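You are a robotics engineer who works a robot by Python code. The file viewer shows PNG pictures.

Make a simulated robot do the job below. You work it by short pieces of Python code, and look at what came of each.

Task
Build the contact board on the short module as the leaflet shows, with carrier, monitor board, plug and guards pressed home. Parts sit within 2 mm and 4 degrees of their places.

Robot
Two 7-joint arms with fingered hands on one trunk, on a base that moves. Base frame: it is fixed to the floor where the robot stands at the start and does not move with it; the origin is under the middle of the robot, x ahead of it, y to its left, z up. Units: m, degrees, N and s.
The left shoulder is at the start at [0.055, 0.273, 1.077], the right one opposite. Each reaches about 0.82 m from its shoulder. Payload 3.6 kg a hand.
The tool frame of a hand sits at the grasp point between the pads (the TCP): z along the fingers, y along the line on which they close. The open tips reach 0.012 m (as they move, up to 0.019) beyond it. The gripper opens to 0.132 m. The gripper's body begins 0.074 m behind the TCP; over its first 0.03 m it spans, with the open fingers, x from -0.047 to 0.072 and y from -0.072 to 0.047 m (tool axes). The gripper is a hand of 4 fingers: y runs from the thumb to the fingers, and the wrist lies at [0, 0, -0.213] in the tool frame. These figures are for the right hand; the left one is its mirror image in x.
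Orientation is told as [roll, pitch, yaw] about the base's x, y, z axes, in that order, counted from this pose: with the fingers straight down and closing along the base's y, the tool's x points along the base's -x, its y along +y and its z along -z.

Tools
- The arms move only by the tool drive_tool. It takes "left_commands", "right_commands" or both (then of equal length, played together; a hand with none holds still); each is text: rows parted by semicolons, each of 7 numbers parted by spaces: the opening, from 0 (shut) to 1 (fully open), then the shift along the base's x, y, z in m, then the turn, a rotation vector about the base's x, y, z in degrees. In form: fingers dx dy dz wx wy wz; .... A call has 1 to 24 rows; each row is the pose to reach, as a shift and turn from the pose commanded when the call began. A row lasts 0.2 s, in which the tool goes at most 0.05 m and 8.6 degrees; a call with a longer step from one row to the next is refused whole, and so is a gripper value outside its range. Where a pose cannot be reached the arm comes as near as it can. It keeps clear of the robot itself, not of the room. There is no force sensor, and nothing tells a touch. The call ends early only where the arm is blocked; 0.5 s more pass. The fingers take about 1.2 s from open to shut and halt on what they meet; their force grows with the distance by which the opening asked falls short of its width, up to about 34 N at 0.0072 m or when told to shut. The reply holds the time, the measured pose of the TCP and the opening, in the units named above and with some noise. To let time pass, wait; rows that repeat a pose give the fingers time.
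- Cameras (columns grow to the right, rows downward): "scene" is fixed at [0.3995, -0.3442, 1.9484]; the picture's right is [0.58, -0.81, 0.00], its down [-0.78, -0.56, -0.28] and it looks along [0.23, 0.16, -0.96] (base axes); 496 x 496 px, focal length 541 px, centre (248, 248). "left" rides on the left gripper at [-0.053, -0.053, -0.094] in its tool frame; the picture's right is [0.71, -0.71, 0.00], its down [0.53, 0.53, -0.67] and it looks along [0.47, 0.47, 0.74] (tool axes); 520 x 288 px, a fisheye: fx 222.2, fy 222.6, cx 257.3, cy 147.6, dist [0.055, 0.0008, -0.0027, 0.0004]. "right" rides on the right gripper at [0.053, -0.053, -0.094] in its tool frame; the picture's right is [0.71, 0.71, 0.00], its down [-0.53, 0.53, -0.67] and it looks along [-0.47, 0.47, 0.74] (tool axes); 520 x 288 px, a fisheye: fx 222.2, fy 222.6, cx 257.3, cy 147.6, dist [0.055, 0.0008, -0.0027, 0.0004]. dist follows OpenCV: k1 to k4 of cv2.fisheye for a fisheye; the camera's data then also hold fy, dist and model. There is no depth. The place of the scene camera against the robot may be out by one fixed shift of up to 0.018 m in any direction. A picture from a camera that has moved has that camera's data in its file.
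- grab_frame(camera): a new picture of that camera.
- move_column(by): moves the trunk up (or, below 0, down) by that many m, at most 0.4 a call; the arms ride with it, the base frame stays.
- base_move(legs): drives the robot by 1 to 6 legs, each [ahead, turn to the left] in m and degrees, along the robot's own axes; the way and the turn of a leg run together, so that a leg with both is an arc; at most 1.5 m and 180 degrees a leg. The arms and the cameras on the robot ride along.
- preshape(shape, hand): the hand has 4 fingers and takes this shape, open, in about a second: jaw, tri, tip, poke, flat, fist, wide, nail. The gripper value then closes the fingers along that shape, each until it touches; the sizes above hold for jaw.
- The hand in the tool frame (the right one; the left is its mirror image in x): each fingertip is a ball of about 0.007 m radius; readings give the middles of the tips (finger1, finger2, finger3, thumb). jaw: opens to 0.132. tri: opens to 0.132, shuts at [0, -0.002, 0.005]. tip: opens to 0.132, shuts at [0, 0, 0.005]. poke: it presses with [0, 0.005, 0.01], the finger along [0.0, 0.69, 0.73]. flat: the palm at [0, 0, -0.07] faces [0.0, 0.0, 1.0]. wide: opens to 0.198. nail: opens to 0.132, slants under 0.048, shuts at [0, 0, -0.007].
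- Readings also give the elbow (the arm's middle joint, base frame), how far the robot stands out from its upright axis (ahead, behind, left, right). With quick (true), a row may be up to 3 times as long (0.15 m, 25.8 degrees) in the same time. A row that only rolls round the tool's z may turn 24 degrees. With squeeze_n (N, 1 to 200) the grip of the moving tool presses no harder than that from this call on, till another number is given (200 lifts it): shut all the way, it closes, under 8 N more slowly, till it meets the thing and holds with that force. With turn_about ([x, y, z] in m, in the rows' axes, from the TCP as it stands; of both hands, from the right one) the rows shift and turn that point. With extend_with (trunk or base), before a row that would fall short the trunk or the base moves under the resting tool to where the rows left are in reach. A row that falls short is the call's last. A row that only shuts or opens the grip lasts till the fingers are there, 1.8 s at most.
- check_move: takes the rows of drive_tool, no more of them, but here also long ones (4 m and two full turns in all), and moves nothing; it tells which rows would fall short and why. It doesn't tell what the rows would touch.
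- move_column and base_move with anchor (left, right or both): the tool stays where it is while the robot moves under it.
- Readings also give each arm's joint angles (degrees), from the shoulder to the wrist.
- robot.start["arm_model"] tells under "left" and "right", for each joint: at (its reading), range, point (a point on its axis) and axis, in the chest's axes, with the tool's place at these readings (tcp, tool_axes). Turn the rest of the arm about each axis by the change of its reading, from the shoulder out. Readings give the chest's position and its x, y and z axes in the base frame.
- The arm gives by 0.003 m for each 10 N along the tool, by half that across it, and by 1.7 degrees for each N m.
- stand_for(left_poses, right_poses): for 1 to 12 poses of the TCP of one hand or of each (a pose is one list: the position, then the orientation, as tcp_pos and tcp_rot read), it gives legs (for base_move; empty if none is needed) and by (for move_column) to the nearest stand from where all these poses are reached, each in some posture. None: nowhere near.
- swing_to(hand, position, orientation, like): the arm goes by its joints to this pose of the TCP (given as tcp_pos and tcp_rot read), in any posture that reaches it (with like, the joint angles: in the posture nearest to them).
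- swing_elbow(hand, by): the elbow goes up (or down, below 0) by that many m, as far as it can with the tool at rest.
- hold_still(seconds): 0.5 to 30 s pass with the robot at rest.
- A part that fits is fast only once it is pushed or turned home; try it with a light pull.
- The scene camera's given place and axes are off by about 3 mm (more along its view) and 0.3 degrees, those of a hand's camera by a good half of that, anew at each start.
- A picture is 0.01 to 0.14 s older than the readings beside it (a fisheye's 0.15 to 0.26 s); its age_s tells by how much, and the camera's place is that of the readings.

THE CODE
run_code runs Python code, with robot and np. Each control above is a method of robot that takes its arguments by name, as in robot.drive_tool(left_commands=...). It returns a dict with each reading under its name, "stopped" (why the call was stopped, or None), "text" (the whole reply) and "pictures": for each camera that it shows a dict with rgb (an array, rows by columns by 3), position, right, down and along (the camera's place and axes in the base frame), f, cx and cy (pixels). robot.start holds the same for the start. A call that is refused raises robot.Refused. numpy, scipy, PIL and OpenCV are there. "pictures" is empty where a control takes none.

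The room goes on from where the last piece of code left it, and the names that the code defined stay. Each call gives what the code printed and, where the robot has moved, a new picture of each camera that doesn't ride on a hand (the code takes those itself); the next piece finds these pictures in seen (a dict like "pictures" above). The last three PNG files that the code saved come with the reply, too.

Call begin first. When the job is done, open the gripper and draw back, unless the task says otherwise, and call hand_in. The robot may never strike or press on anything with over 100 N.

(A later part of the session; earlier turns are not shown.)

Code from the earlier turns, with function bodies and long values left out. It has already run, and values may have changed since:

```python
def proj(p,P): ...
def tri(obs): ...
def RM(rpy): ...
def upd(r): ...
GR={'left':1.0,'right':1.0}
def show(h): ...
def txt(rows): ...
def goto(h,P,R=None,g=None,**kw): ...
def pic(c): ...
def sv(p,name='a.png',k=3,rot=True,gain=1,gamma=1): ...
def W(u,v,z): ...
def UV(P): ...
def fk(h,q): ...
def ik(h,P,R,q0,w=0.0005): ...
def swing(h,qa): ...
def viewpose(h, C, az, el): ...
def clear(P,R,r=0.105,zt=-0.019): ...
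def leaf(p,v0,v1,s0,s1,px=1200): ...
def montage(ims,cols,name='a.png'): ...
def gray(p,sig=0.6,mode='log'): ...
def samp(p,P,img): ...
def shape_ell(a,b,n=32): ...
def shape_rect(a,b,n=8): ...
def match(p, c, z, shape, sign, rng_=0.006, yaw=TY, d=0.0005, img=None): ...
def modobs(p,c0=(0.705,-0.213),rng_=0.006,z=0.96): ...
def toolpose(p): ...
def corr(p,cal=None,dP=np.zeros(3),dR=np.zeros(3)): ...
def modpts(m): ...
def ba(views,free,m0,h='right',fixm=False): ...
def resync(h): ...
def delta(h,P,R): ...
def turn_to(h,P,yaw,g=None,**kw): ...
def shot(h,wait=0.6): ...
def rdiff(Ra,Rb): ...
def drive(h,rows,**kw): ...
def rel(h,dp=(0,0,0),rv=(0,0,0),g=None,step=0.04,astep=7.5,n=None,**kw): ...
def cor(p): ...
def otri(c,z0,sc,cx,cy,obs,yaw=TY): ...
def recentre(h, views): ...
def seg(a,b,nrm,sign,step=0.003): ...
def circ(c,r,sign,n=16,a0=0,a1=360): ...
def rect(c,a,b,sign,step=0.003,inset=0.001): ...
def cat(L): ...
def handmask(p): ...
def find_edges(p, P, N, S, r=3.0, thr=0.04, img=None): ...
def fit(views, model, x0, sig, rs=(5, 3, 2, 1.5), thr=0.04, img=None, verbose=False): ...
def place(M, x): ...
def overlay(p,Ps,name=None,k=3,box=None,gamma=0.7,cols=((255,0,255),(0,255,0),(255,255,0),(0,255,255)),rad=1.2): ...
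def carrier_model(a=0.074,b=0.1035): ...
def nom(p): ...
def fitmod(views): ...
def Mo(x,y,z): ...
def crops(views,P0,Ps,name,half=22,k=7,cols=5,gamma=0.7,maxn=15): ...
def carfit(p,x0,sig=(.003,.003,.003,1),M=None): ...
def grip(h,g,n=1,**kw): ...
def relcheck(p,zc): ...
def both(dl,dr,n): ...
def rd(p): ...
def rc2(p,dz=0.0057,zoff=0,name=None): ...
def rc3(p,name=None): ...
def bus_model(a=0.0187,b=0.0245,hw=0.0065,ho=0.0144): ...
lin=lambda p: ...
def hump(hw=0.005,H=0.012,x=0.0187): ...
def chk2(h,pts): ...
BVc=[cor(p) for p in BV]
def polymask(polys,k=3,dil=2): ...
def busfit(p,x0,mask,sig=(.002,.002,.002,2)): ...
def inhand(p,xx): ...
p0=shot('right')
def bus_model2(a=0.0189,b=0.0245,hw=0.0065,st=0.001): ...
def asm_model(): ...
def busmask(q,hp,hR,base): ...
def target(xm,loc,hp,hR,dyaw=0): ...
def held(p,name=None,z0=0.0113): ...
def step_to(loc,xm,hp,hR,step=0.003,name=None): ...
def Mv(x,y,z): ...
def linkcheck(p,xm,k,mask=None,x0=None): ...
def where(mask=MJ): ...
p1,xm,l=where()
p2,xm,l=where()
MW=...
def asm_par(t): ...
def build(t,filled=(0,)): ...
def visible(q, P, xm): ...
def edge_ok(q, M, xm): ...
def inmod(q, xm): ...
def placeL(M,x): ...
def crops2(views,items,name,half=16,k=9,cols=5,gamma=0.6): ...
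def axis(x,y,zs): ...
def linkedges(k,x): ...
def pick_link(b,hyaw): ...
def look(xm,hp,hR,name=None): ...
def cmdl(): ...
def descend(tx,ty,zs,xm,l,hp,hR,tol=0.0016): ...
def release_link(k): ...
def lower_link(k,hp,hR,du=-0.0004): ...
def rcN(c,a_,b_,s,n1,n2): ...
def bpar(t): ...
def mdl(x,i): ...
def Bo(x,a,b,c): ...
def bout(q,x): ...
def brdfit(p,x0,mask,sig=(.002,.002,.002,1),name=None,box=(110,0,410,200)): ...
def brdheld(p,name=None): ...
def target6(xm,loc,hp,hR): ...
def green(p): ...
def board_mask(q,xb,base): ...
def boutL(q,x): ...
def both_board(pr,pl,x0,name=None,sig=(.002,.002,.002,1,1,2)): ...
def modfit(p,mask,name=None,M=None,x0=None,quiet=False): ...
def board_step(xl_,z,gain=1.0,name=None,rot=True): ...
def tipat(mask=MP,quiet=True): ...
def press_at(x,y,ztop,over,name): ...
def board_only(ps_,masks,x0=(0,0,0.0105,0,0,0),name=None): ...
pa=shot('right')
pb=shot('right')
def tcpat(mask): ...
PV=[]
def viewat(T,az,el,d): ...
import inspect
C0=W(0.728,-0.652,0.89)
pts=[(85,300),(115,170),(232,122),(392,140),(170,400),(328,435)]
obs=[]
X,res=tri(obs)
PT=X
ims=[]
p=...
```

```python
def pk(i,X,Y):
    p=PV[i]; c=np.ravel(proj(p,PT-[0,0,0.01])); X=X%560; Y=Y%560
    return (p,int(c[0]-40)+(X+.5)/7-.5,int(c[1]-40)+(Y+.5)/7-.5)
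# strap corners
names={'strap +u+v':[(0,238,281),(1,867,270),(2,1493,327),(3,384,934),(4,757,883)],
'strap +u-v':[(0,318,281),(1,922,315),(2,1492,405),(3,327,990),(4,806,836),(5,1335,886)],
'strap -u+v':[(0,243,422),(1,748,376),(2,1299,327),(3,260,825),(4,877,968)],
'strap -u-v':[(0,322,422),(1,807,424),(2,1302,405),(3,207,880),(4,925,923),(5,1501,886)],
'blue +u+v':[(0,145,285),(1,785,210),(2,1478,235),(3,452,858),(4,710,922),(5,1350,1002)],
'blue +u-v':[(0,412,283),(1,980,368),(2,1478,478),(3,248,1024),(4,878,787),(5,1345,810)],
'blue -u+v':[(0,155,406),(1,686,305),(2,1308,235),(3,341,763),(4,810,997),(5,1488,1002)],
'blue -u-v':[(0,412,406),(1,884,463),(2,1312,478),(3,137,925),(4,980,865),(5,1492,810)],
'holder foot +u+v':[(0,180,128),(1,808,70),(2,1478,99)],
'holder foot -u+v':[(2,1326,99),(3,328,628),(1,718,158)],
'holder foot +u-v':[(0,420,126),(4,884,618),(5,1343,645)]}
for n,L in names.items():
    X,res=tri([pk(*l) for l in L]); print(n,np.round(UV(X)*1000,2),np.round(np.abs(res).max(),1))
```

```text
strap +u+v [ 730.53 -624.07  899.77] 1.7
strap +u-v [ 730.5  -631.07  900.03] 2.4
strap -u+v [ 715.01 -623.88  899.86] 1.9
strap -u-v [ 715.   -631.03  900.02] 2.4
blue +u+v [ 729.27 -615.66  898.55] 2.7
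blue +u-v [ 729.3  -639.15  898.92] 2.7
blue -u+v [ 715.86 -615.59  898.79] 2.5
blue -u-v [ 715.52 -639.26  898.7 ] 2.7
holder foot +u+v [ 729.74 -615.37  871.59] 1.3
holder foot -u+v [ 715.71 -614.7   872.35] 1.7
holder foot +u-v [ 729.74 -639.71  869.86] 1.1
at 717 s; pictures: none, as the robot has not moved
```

```python
names={'low +u+v':[(0,170,175),(1,808,113),(2,1480,145)],'low -u+v':[(2,1318,145),(3,328,672),(1,712,197)],'low +u-v':[(0,418,172),(4,886,678),(5,1342,695)]}
for n,L in names.items():
    X,res=tri([pk(*l) for l in L]); print(n,np.round(UV(X)*1000,2),np.round(np.abs(res).max(),1))
def cent(p,kind,guess):
    a=p['rgb'].astype(float); c=np.ravel(proj(p,guess))
    return c
ims=[]
for G in (W(0.760,-0.632,0.885),W(0.677,-0.642,0.885)):
  for p in PV:
    c=np.ravel(proj(p,G))
    ims.append(overlay(p,[G],None,3,(c[0]-45,c[1]-45,c[0]+45,c[1]+45),gamma=0.6,rad=2))
montage(ims,6,'a.png')
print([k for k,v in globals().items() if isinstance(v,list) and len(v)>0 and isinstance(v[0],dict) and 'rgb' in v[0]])
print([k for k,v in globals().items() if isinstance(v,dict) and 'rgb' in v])
```

```text
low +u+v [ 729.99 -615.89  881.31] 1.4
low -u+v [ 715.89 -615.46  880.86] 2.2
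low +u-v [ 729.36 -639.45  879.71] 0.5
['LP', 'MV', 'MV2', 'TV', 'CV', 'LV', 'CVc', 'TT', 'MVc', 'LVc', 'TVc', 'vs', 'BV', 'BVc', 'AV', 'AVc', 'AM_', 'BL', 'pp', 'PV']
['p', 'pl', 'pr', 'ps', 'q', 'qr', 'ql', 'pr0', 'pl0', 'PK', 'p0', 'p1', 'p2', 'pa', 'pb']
at 717 s; pictures: a.png
```

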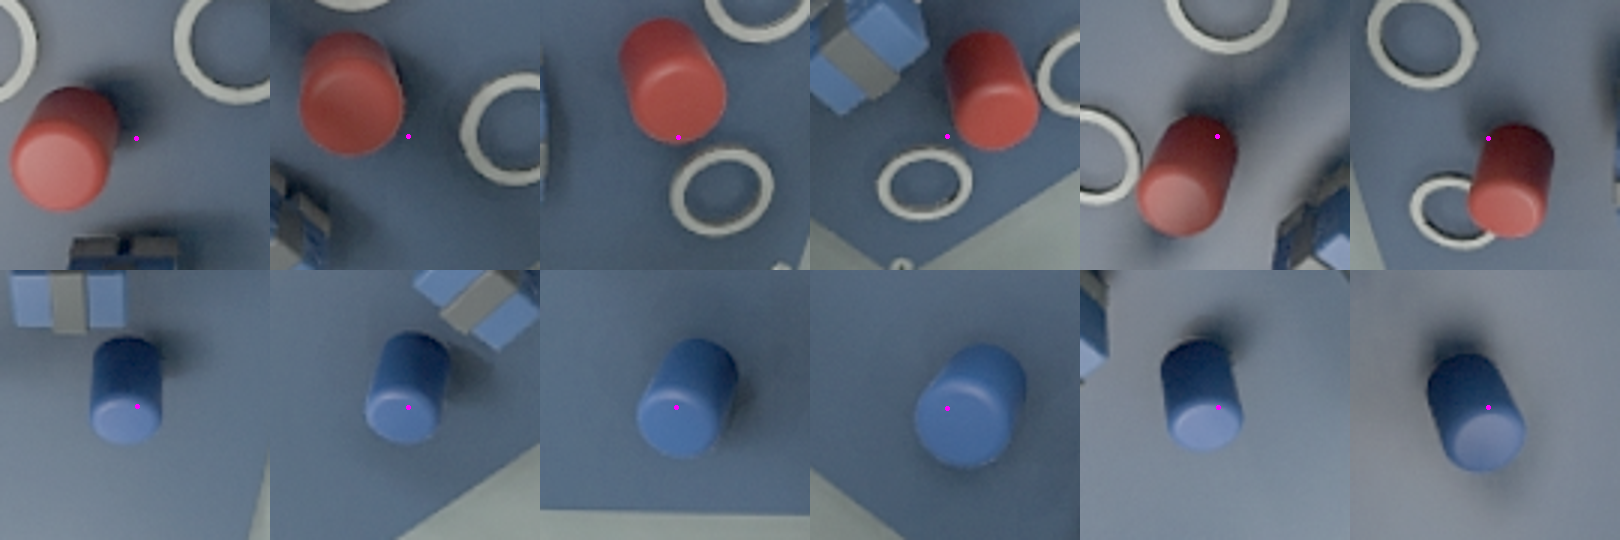

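```python
GT=[]
for G,L in ((W(0.760,-0.632,0.885),[(60,168),(352,107),(676,103),(994,117),(1182,203),(1508,213)]),(W(0.677,-0.642,0.885),[(126,422),(402,419),(678,426),(962,427),(1205,424),(1487,440)])):
    obs=[]
    for p,(X,Y) in zip(PV,L):
        c=np.ravel(proj(p,G)); obs.append((p,int(c[0]-45)+(X%270+.5)/3-.5,int(c[1]-45)+(Y%270+.5)/3-.5))
    X,res=tri(obs); print(np.round(UV(X)*1000,1),res); GT.append(X)
S0=Mo(0,-0.0357,0.0207)
ims=[]
for p in (pa,pb,p0,p1,p2):
    q=nom(p); c=np.ravel(proj(q,S0)); print(np.round(c),np.round(UV(q['position']),3))
for p in BVc:
    print(np.round(UV(p['position']),3))
```

```text
[ 757.  -617.8  893.5] [array([-0.2,  1. ]), array([-0.4,  2.3]), array([ 1.5, -2.4]), array([-0.4,  0.1]), array([-0.3,  1.3]), array([-1.7, -1.8])]
[ 680.4 -639.4  893.9] [array([ 0.5, -0.1]), array([0.6, 0.2]), array([ 0.3, -2.1]), array([-1.4,  0.2]), array([0.8, 1.9]), array([-1.9, -0.4])]
[218. 117.] [ 0.667 -0.17   1.106]
[317.  67.] [ 0.753 -0.214  1.106]
[-148.  136.] [ 0.669 -0.547  0.977]
[372. 180.] [ 0.831 -0.16   1.085]
[371. 182.] [ 0.833 -0.16   1.085]
[ 0.771 -0.471  1.082]
[ 0.721 -0.448  1.053]
[ 0.669 -0.488  1.053]
[ 0.79  -0.502  1.052]
[ 0.769 -0.573  1.052]
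[ 0.718 -0.593  1.052]
[ 0.728 -0.713  1.046]
[ 0.802 -0.643  1.047]
[ 0.731 -0.569  1.048]
[ 0.664 -0.608  1.048]
at 717 s; pictures: none, as the robot has not moved
```

```python
goto('right',W(0.7254,-0.60,1.05),[0,0,54.66],step=0.03)
goto('right',Mo(0,-0.0357,0.07),[0,0,54.66],step=0.035)
SV=[]
for yaw in (54.66,144.66,234.66,324.66):
    P=Mo(0,-0.0357,0.022)
    print(yaw,clear(P,RM([0,0,yaw])))
    turn_to('right',Mo(0,-0.0357,0.04),yaw)
    goto('right',P,step=0.01)
    p=shot('right'); SV.append(p); show('right')
    rel('right',[0,0,0.018],step=0.02)
ims=[]
for p in SV:
    q=cor(p); c=np.ravel(proj(q,S0)); ims.append(overlay(q,[S0],None,9,(c[0]-40,c[1]-40,c[0]+40,c[1]+40),gamma=0.9))
montage(ims,2,'a.png')
```

```text
54.66 leaflet 0.111 zmin 0.998
right t 722.9 pos [0.7385, -0.1184, 0.9855] rot [0.3, -0.3, 54.9] w 0.1957 q [102.3, 36.2, -93.5, 95.0, -75.1, 72.3, 130.2]
144.66 leaflet 0.111 zmin 0.998
right t 727.7 pos [0.7375, -0.1168, 0.9852] rot [0.1, -0.5, 144.7] w 0.1957 q [96.5, 36.0, -85.8, 94.6, -80.0, 78.5, 41.4]
234.66 leaflet 0.111 zmin 0.998
right t 732.4 pos [0.7384, -0.1173, 0.9853] rot [-0.3, -0.4, -125.6] w 0.1957 q [93.0, 35.3, -80.9, 94.3, -83.3, 82.9, -47.7]
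324.66 leaflet 0.111 zmin 0.998
right t 737.3 pos [0.7387, -0.1168, 0.9849] rot [-0.2, -0.1, -35.2] w 0.1957 q [91.1, 35.1, -77.9, 94.8, -85.5, 85.5, -137.4]
at 738 s; pictures: scene, a.png
```

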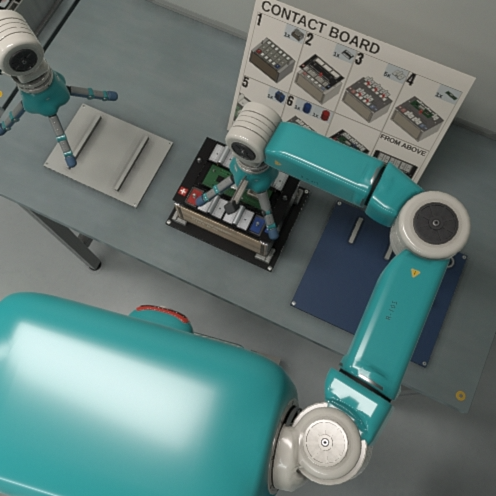

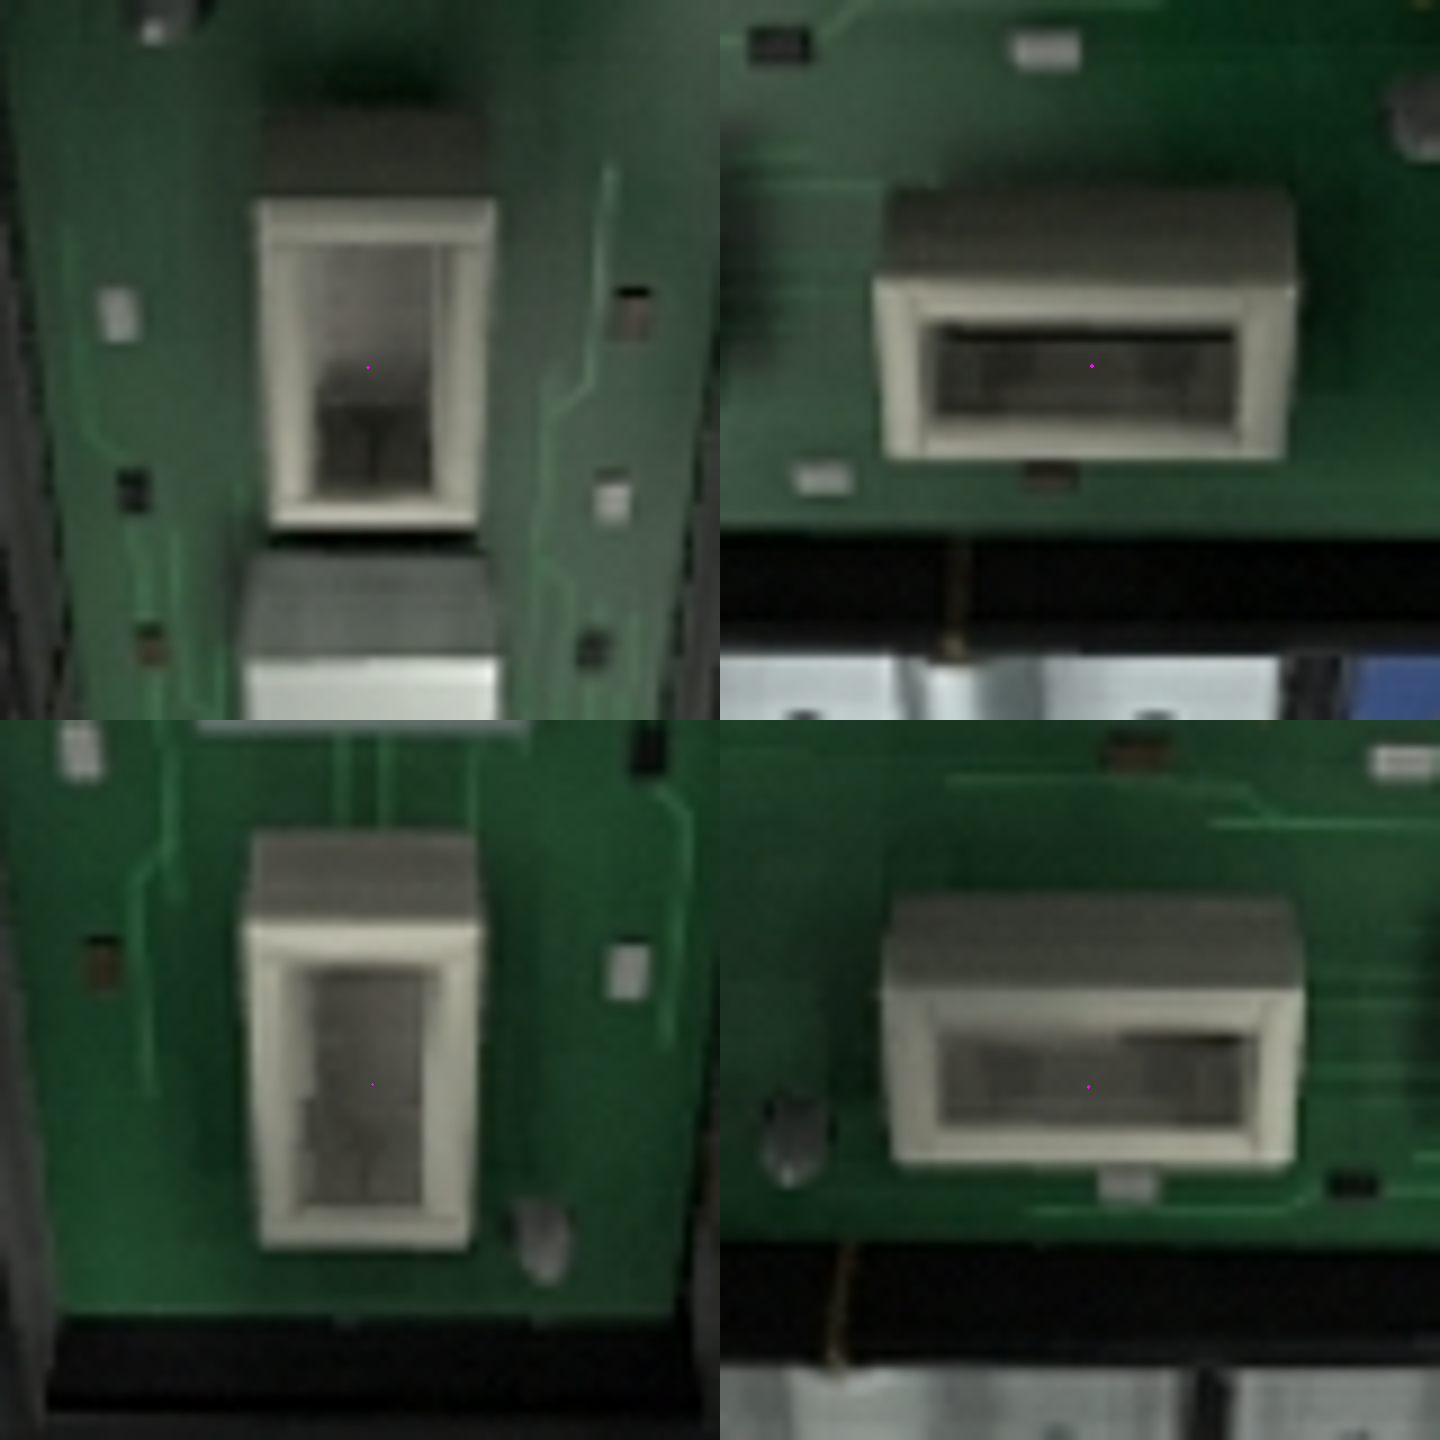

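```python
STV={'b':[],'r':[]}
SP={'b':(-0.0509,-0.067),'r':(-0.0509,0.067)}
for k,yaws in (('b',(324.66,234.66,144.66,54.66)),('r',(54.66,144.66,234.66,324.66))):
    for yaw in yaws:
        turn_to('right',Mo(*SP[k],0.04),yaw)
        goto('right',Mo(*SP[k],0.022),step=0.01)
        p=shot('right'); STV[k].append(p)
        rel('right',[0,0,0.018],step=0.02)
show('right')
for k in 'br':
    ims=[]
    for p in STV[k]:
        q=cor(p); T=Mo(*SP[k],0.016); c=np.ravel(proj(q,T-[0,0,0.006])); ims.append(overlay(q,[T],None,8,(c[0]-45,c[1]-45,c[0]+45,c[1]+45),gamma=0.6))
    montage(ims,2,'st_%s.png'%k)
```

```text
right t 772.4 pos [0.6707, -0.0269, 1.003] rot [-0.2, -0.4, -35.5] w 0.1957 q [95.9, 17.5, -75.2, 83.6, -85.3, 88.5, -129.8]
at 772 s; pictures: scene, st_b.png, st_r.png
```

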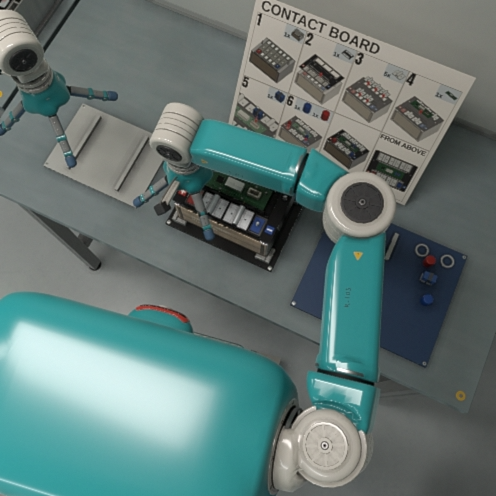

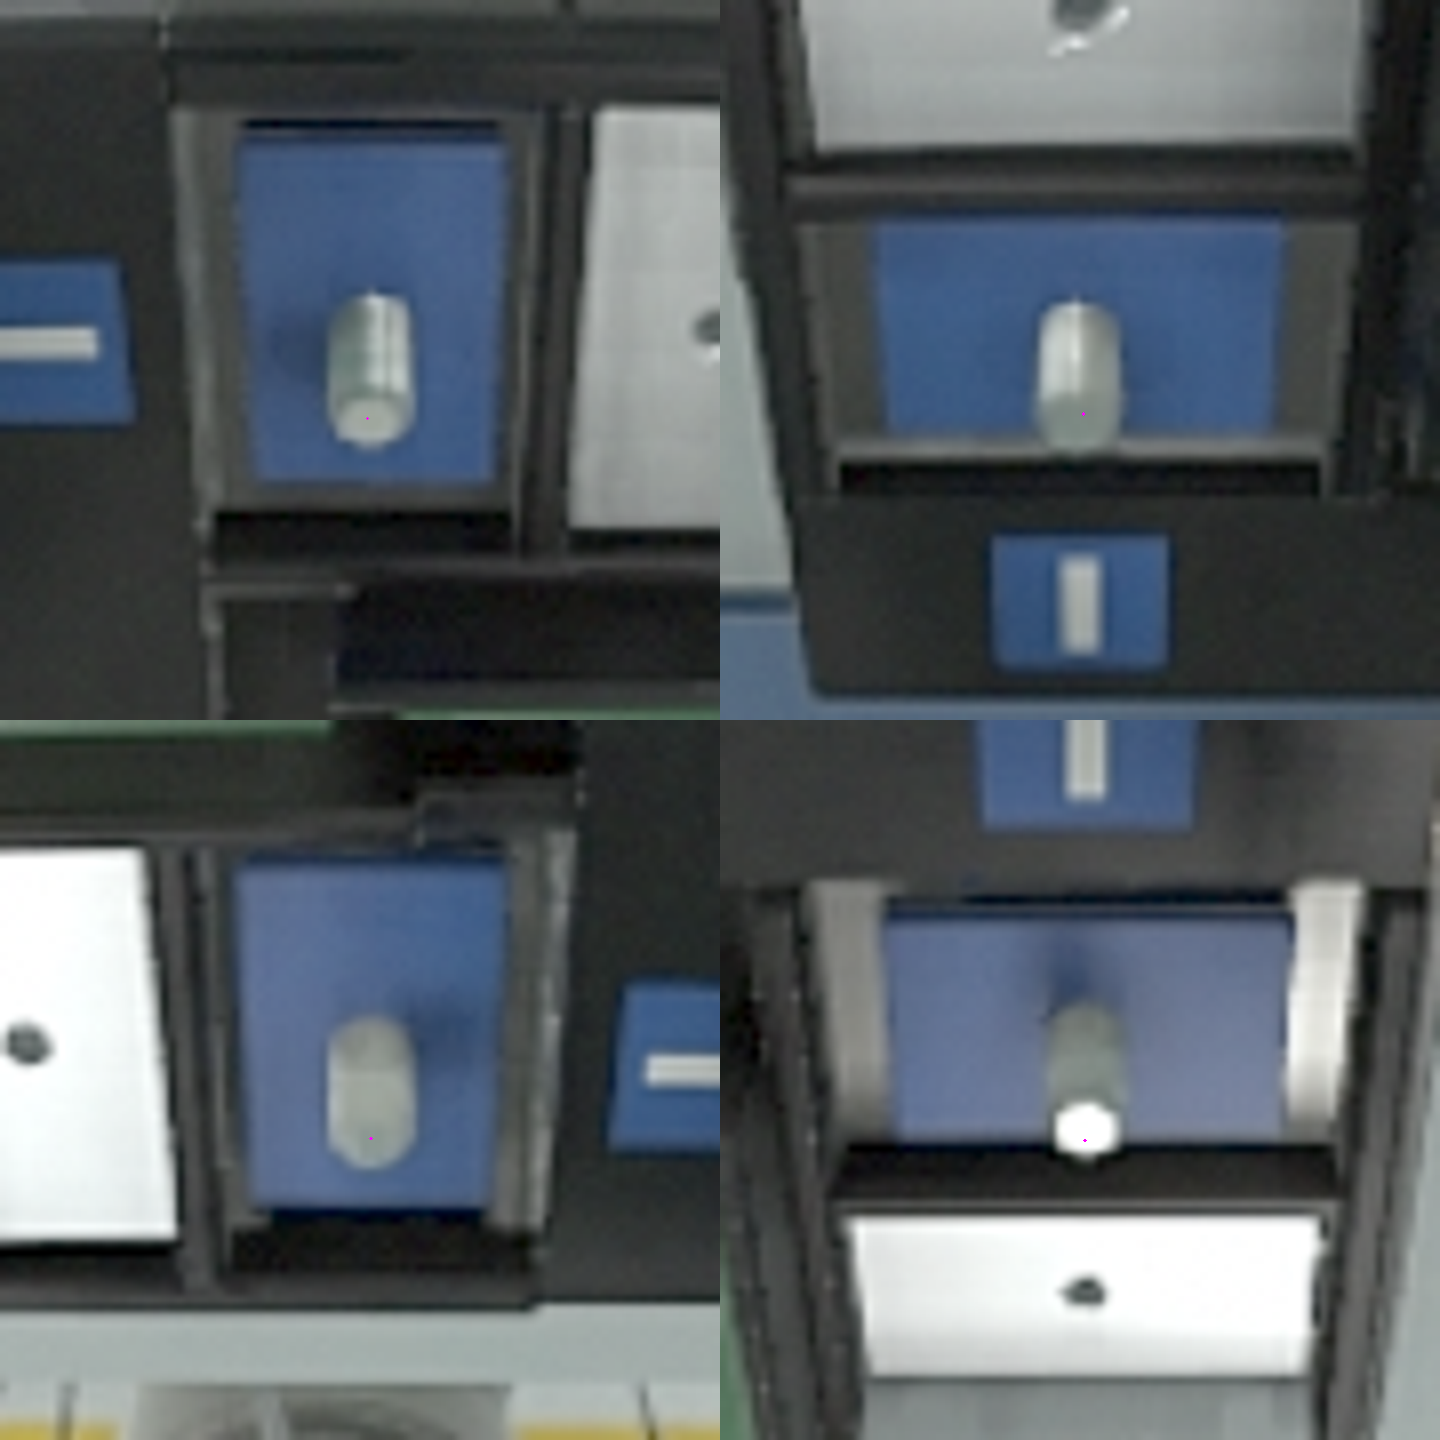

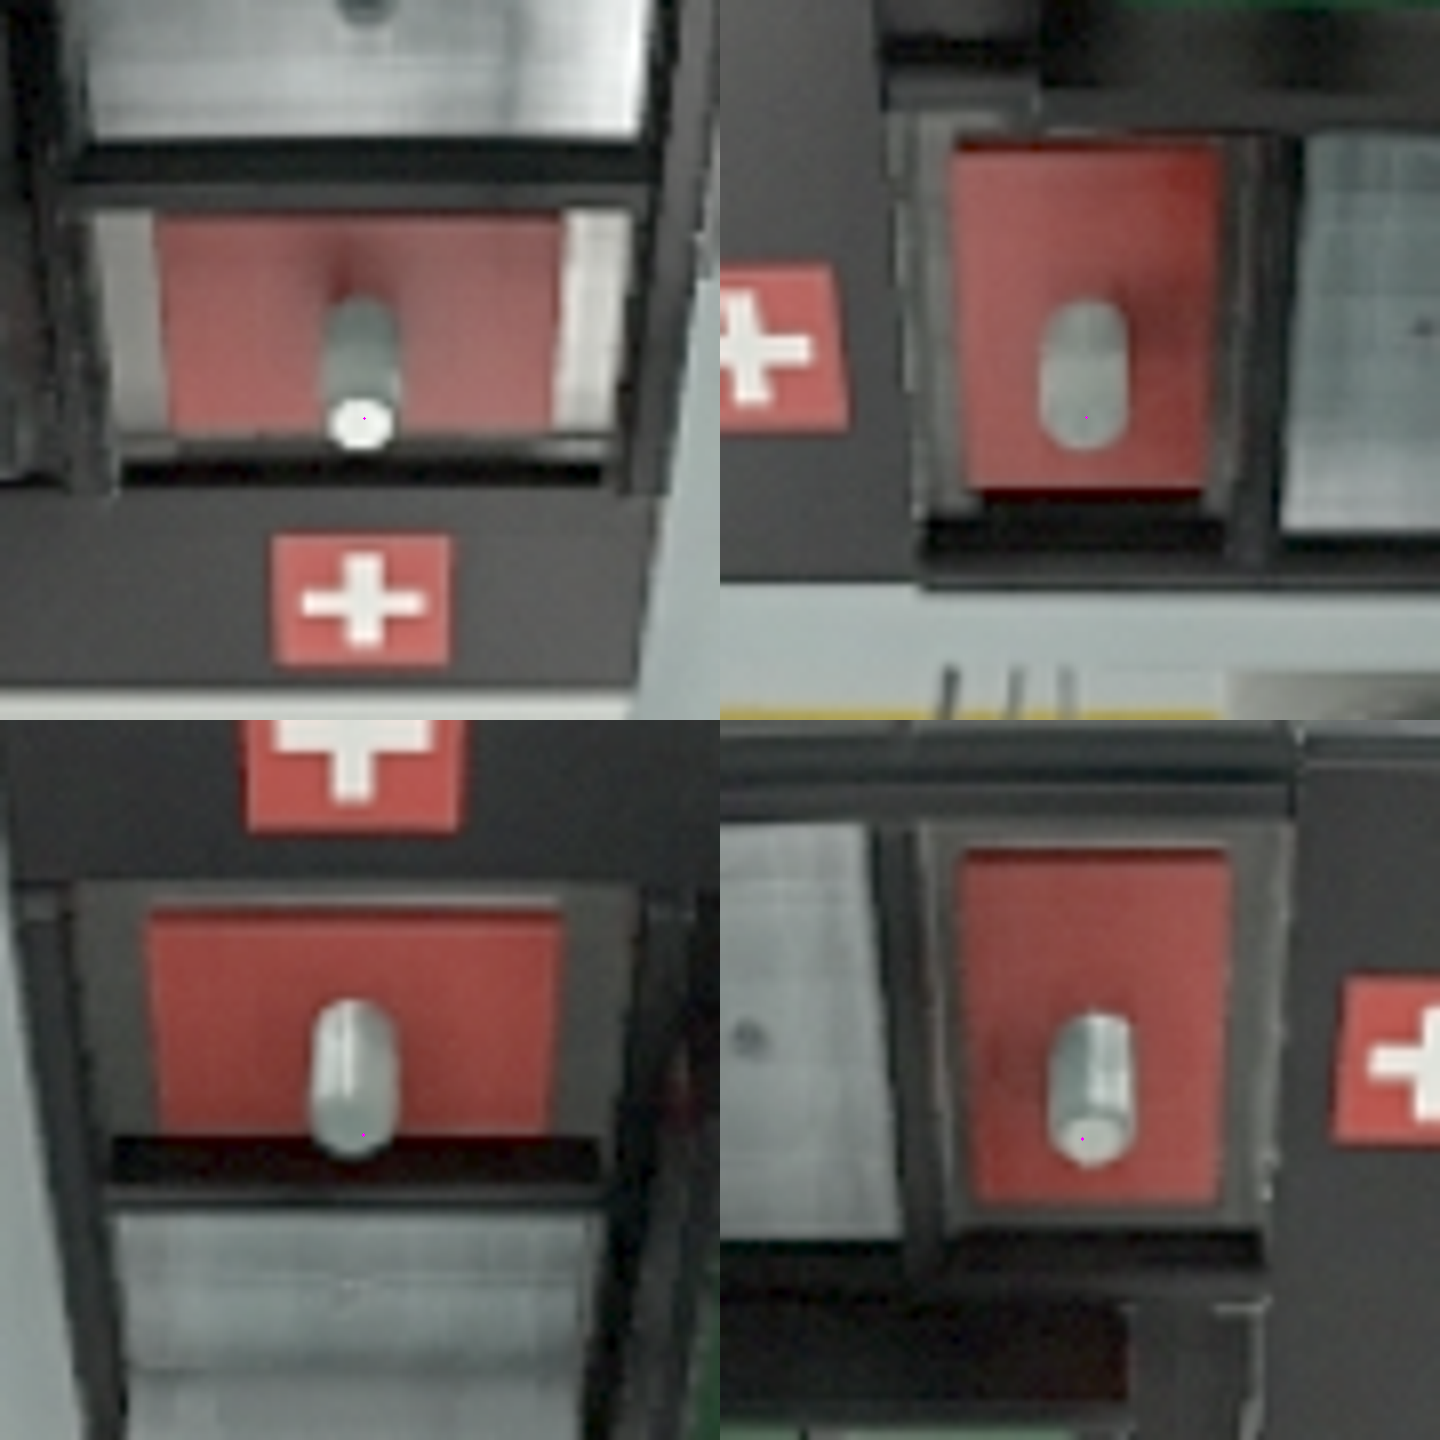

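```python
def mview(p,mask):
    xm=modfit(p,mask); q=inmod(nom(p),xm); q['mask']=mask; return q
SVm=[mview(p,MW) for p in SV]
def sock(x):
    return placeL(rcN((0,0,0),x[4],x[5],1,8,14),np.array([x[0],x[1],x[2],x[3]]))
xs,inf=fit(SVm,lambda x,i:sock(x),[0,-0.0357,0.0207,0,0.0066,0.0121],[.001,.001,.001,1,.001,.001],rs=(3,2,1.5))
print('socket',np.round(xs*[1e3,1e3,1e3,1,1e3,1e3],2),inf['n'],inf['inl'],inf['med'])
ims=[]
for q in SVm:
    c=np.ravel(proj(q,np.array(xs[:3]))); ims.append(overlay(q,[sock(xs)[0]],None,8,(c[0]-35,c[1]-30,c[0]+35,c[1]+30),gamma=0.9))
montage(ims,2,'a.png')
STm={k:[mview(p,MW) for p in STV[k]] for k in 'br'}
for k,L in (('b',[(367,420),(1078,425),(371,1140),(1087,1129)]),('r',[(360,423),(1083,423),(353,1131),(1092,1141)])):
    obs=[]
    for p,q,(X,Y) in zip(STV[k],STm[k],L):
        c=np.ravel(proj(cor(p),Mo(*SP[k],0.010))); obs.append((q,int(c[0]-45)+(X%720+.5)/8-.5,int(c[1]-45)+(Y%720+.5)/8-.5))
    X,res=tri(obs); print(k,np.round(X*1000,2),res)
```

```text
module off [ 0.17  0.75 -0.15 -0.04] 158 139 [0.04 0.06 0.05 0.03]
module off [ 0.28 -0.47  0.47 -0.03] 110 102 [0.11 0.1  0.15 0.04]
module off [ 0.59 -0.88  0.5  -0.25] 109 102 [0.08 0.13 0.08 0.05]
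module off [ 0.75  0.19  0.66 -0.09] 114 112 [0.06 0.06 0.08 0.03]
socket [ -0.41 -35.98  20.68  -0.25   6.67  12.2 ] 176 159 0.22524723741796332
module off [-0.6   0.44  2.21  0.06] 124 108 [0.09 0.04 0.08 0.03]
module off [ 0.38  0.36  1.25 -0.23] 78 70 [0.1  0.33 0.33 0.06]
module off [-0.01 -0.26  0.93 -0.07] 101 81 [0.11 0.06 0.11 0.05]
module off [ 0.28  0.17 -0.09  0.04] 121 106 [0.05 0.09 0.1  0.03]
module off [-0.76  0.09  0.1   0.02] 79 73 [0.09 0.39 0.38 0.07]
module off [-0.48 -0.13  0.57  0.07] 105 104 [0.1  0.05 0.05 0.05]
module off [-0.01 -1.4   0.23 -0.03] 117 93 [0.05 0.1  0.11 0.03]
module off [ 0.25  0.47 -0.12  0.02] 113 111 [0.12 0.05 0.11 0.04]
b [-50.82 -67.38  15.35] [array([0.7, 0.2]), array([ 0.2, -0.1]), array([0.2, 0.5]), array([-0. , -0.6])]
r [-50.69  67.18  15.53] [array([-0.3, -0.3]), array([0.3, 0.4]), array([-0. , -0.2]), array([0.3, 0. ])]
at 772 s; pictures: a.png
```

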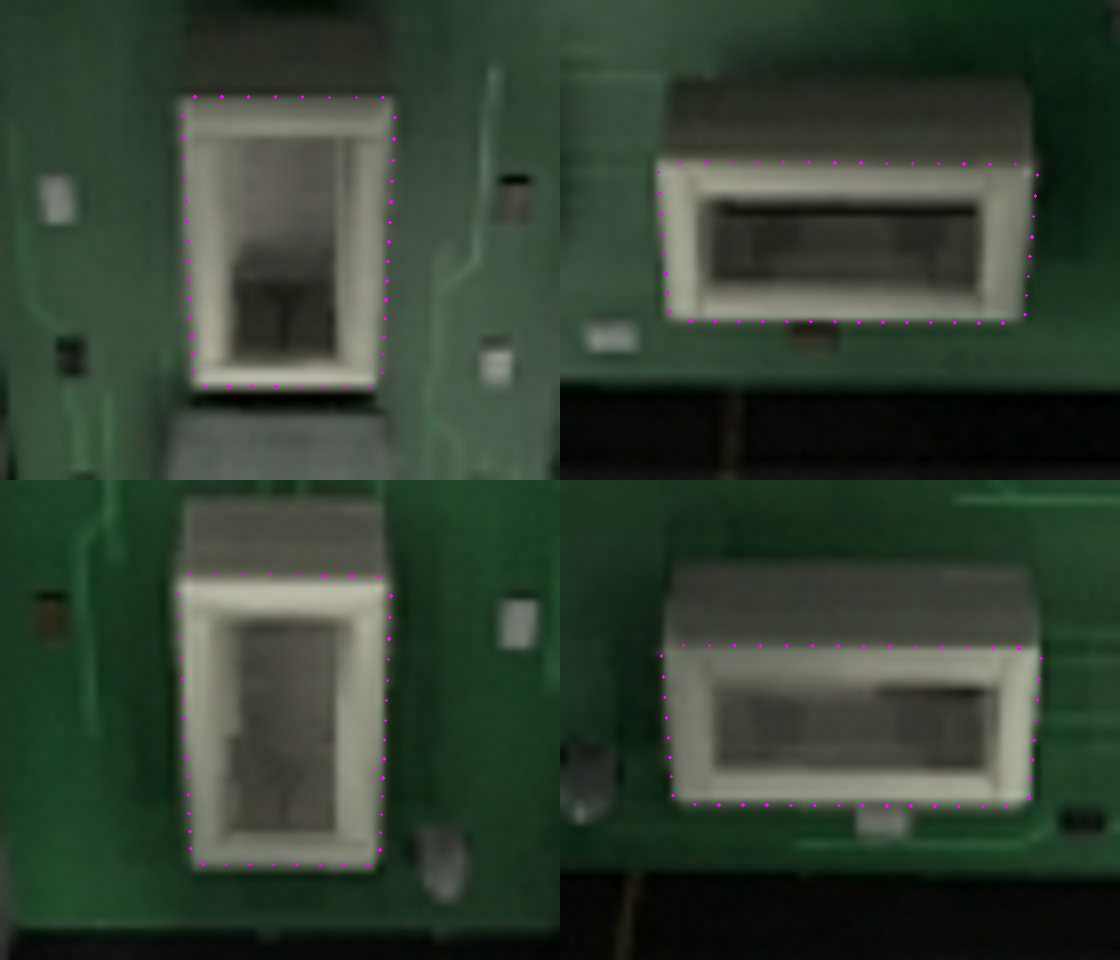

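```python
SK=xs.copy(); STUD={'b':np.array([-0.0508,-0.0673,0.0154]),'r':np.array([-0.0507,0.0672,0.0155])}
goto('right',Mo(-0.05,0.05,0.085),step=0.03)
turn_to('right',W(0.7227,-0.6275,1.05),145.3)
upd(robot.preshape(shape='jaw',hand='right')); GR['right']=1.0
goto('right',W(0.7227,-0.6275,0.96),g=0.32,step=0.03)
goto('right',W(0.7227,-0.6275,0.925),step=0.01)
p=shot('right'); show('right'); q=nom(p)
def plugpts(x):
    L=[rcN((0,0,0),0.00775,0.0035,0,8,4),rcN((0,0,-0.001),0.007,0.012,0,8,12),rcN((0,0,-0.0195),0.007,0.012,0,8,12)]
    return place(cat(L),x)
XP=np.array([0.7227,-0.6275,0.900,10.3])
overlay(q,[plugpts(XP)[0]],'a.png',3)
print(np.round((p['tips']-p['tcp'])@p['R']*1000,1))
```

```text
right t 782.8 pos [0.8217, -0.4899, 0.925] rot [0.2, -0.4, 145.5] w 0.0429 q [70.6, 90.6, -84.2, 109.6, -85.2, 69.2, -2.7]
[[-925.1   43.   926.2]
 [-964.1   35.2  927.2]
 [-970.9   74.7  927.1]
 [-931.9   81.2  927.3]]
at 783 s; pictures: scene, a.png
```

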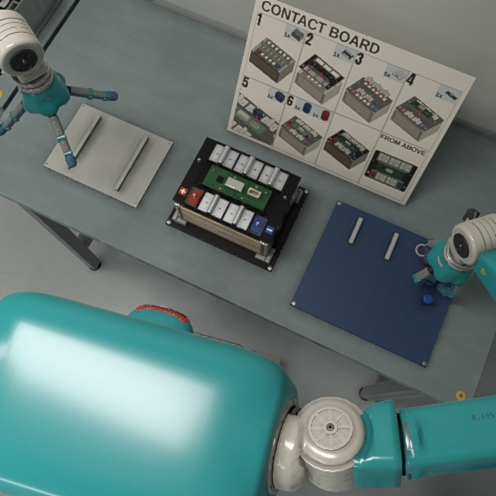

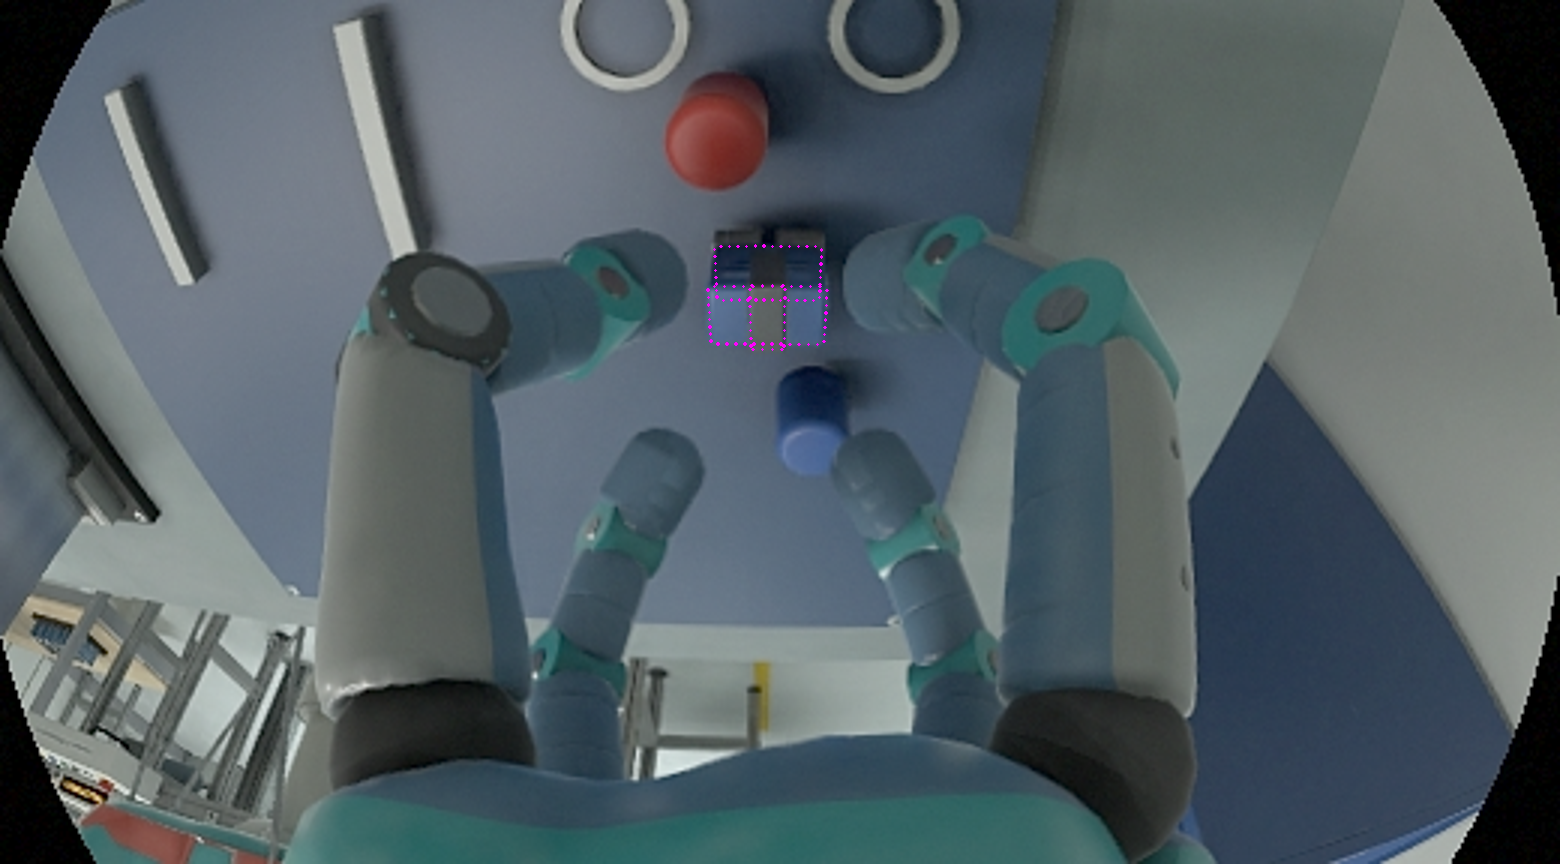

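```python
grip('right',0.235,2); GR['right']=0.235
goto('right',W(0.7227,-0.6275,0.9135),step=0.004)
p=shot('right'); show('right'); q=nom(p)
c=np.ravel(proj(q,W(*XP[:3])))
overlay(q,[plugpts(XP)[0]],'a.png',9,(c[0]-75,c[1]-65,c[0]+75,c[1]+45))
print(np.round(p['tips']*1000,1)); print(np.round(UV(cor(p)['P']-p['cP'])*1000,2))
```

```text
right t 785.7 pos [0.8232, -0.4886, 0.9124] rot [0.2, -0.4, 145.5] w 0.0306 q [72.7, 90.0, -88.4, 109.3, -85.4, 66.9, -2.5]
[[ 22.2   0.1   6.1]
 [  0.6  21.4   4.9]
 [-22.3  -0.6   6.1]
 [ -0.1 -22.    5.1]]
[ 0.18 -0.79 -0.28]
at 786 s; pictures: scene, a.png
```

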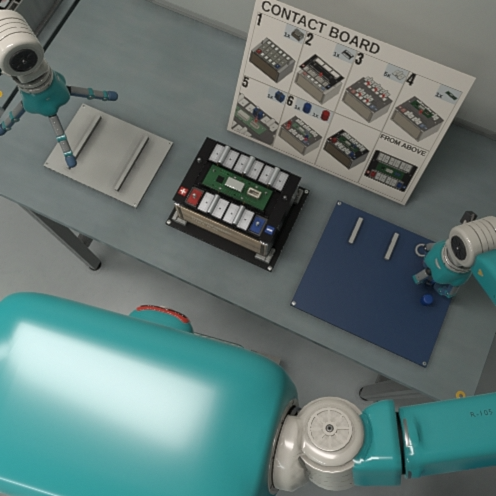

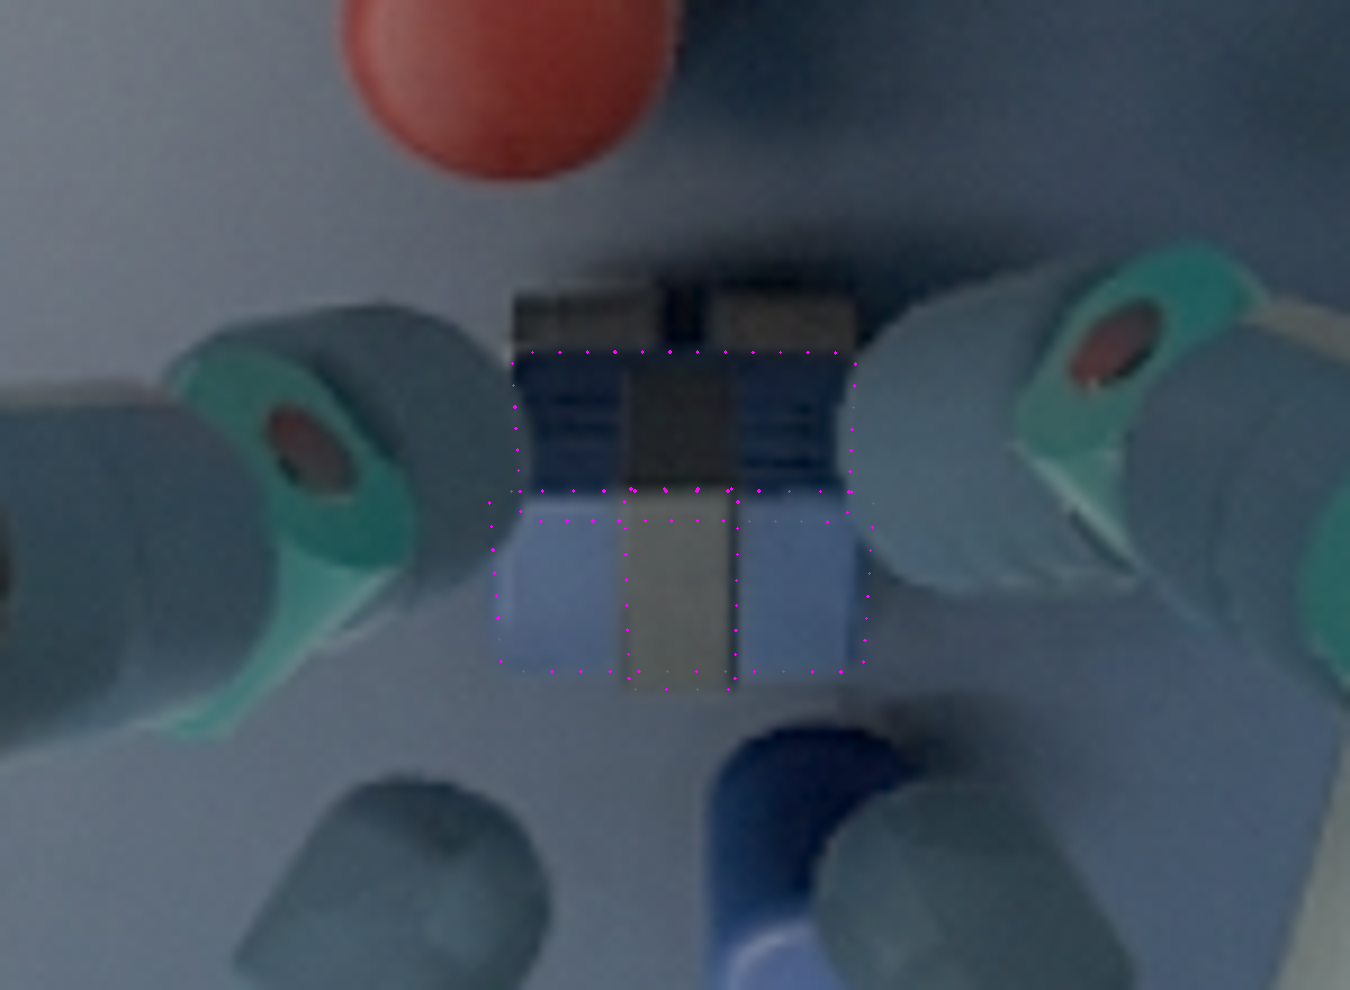

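```python
goto('right',W(0.7228,-0.6274,0.8985),step=0.003)
p=shot('right'); show('right'); q=nom(p); pg0=p
c=np.ravel(proj(q,W(*XP[:3])))
a=overlay(q,[plugpts(XP)[0]],None,6,(c[0]-70,c[1]-85,c[0]+70,c[1]+45))
print(np.round(UV(cor(p)['P']-p['cP'])*1000,2))
grip('right',0.0,1,squeeze_n=8); GR['right']=0.0
p=shot('right',0.8); show('right'); q=nom(p); pg1=p
b=overlay(q,[plugpts(XP)[0]],None,6,(c[0]-70,c[1]-85,c[0]+70,c[1]+45))
montage([a,b],2); print(np.round(p['tips']*1000,1))
```

```text
right t 787.9 pos [0.8219, -0.4868, 0.8988] rot [0.2, -0.4, 145.5] w 0.0306 q [71.1, 88.8, -88.9, 108.7, -86.8, 65.1, -2.0]
[-0.44  0.77 -0.01]
right t 789.6 pos [0.8219, -0.4872, 0.8989] rot [0.2, -0.5, 145.5] w 0.0237 q [71.1, 88.9, -88.9, 108.7, -86.7, 65.1, -2.1]
[[ 17.    1.    4.3]
 [ -0.2  16.6   5.3]
 [-16.    0.6   5.7]
 [  0.  -17.5   3.8]]
at 790 s; pictures: scene, a.png
```

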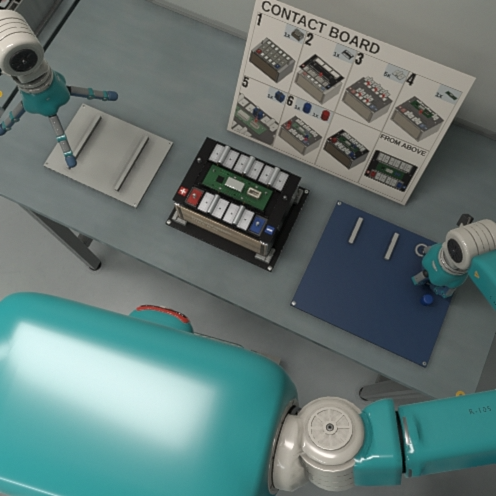

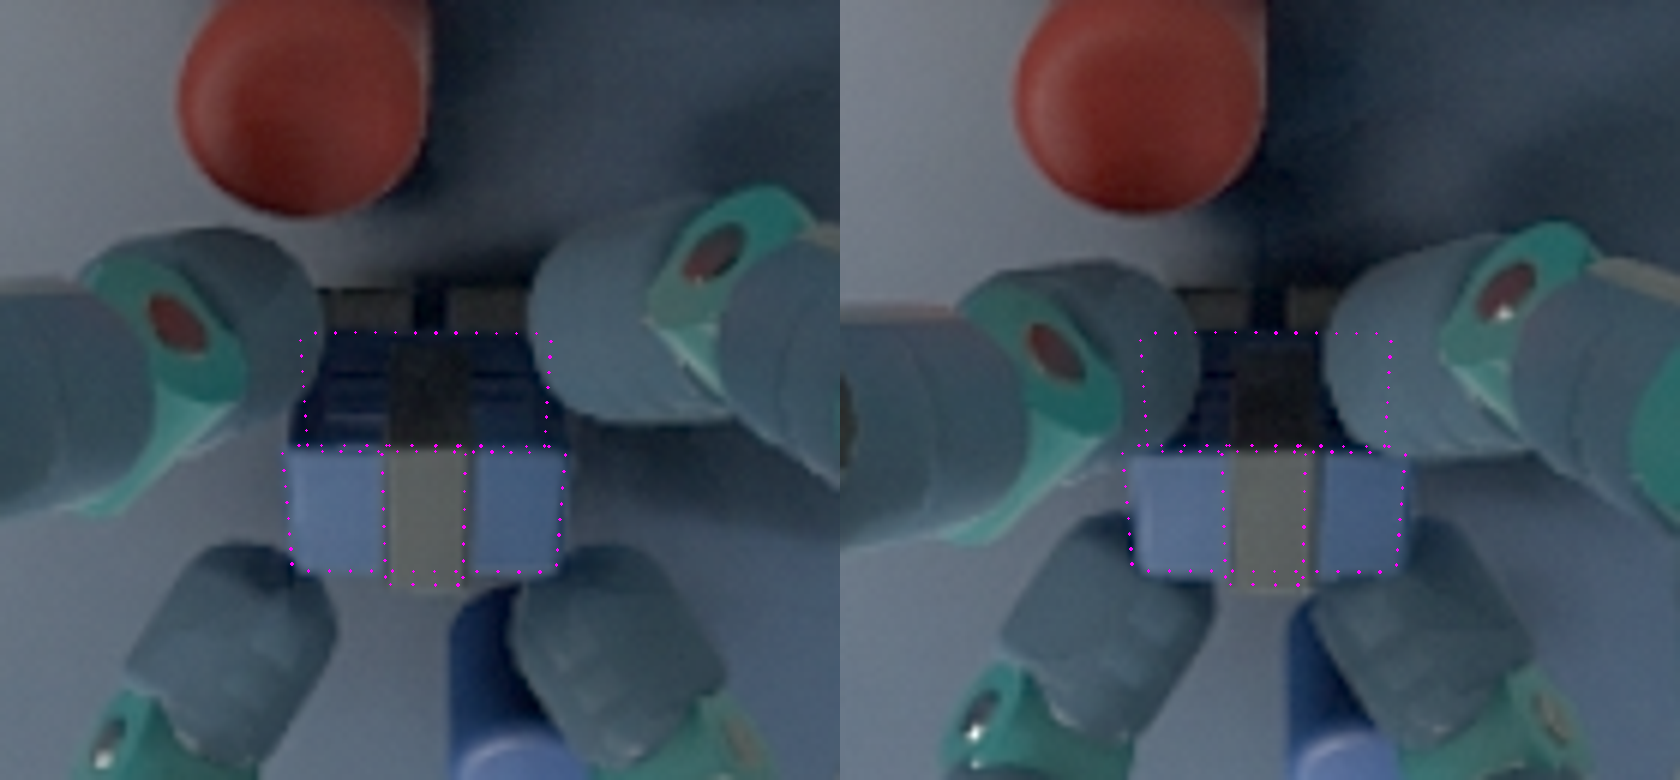

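```python
rel('right',[0,0,0.006],step=0.0015)
p=shot('right'); q=nom(p)
c=np.ravel(proj(q,W(*XP[:3])+[0,0,0.006]))
a=overlay(q,[plugpts(XP+[0,0,0.006,0])[0]],None,6,(c[0]-70,c[1]-85,c[0]+70,c[1]+45),gamma=0.55)
rel('right',[0,0,0.012],step=0.002); rel('right',[0,0,0.03],step=0.006)
p=shot('right'); q=nom(p); show('right'); pg2=p
b=overlay(q,[plugpts(XP+[0,0,0.048,0])[0]],None,6,(c[0]-70,c[1]-85,c[0]+70,c[1]+45),gamma=0.55)
montage([a,b],2)
```

```text
right t 795.2 pos [0.8236, -0.4891, 0.9475] rot [0.2, -0.4, 145.5] w 0.0224 q [75.0, 92.2, -85.6, 110.3, -82.8, 71.4, -3.3]
at 795 s; pictures: scene, a.png
```

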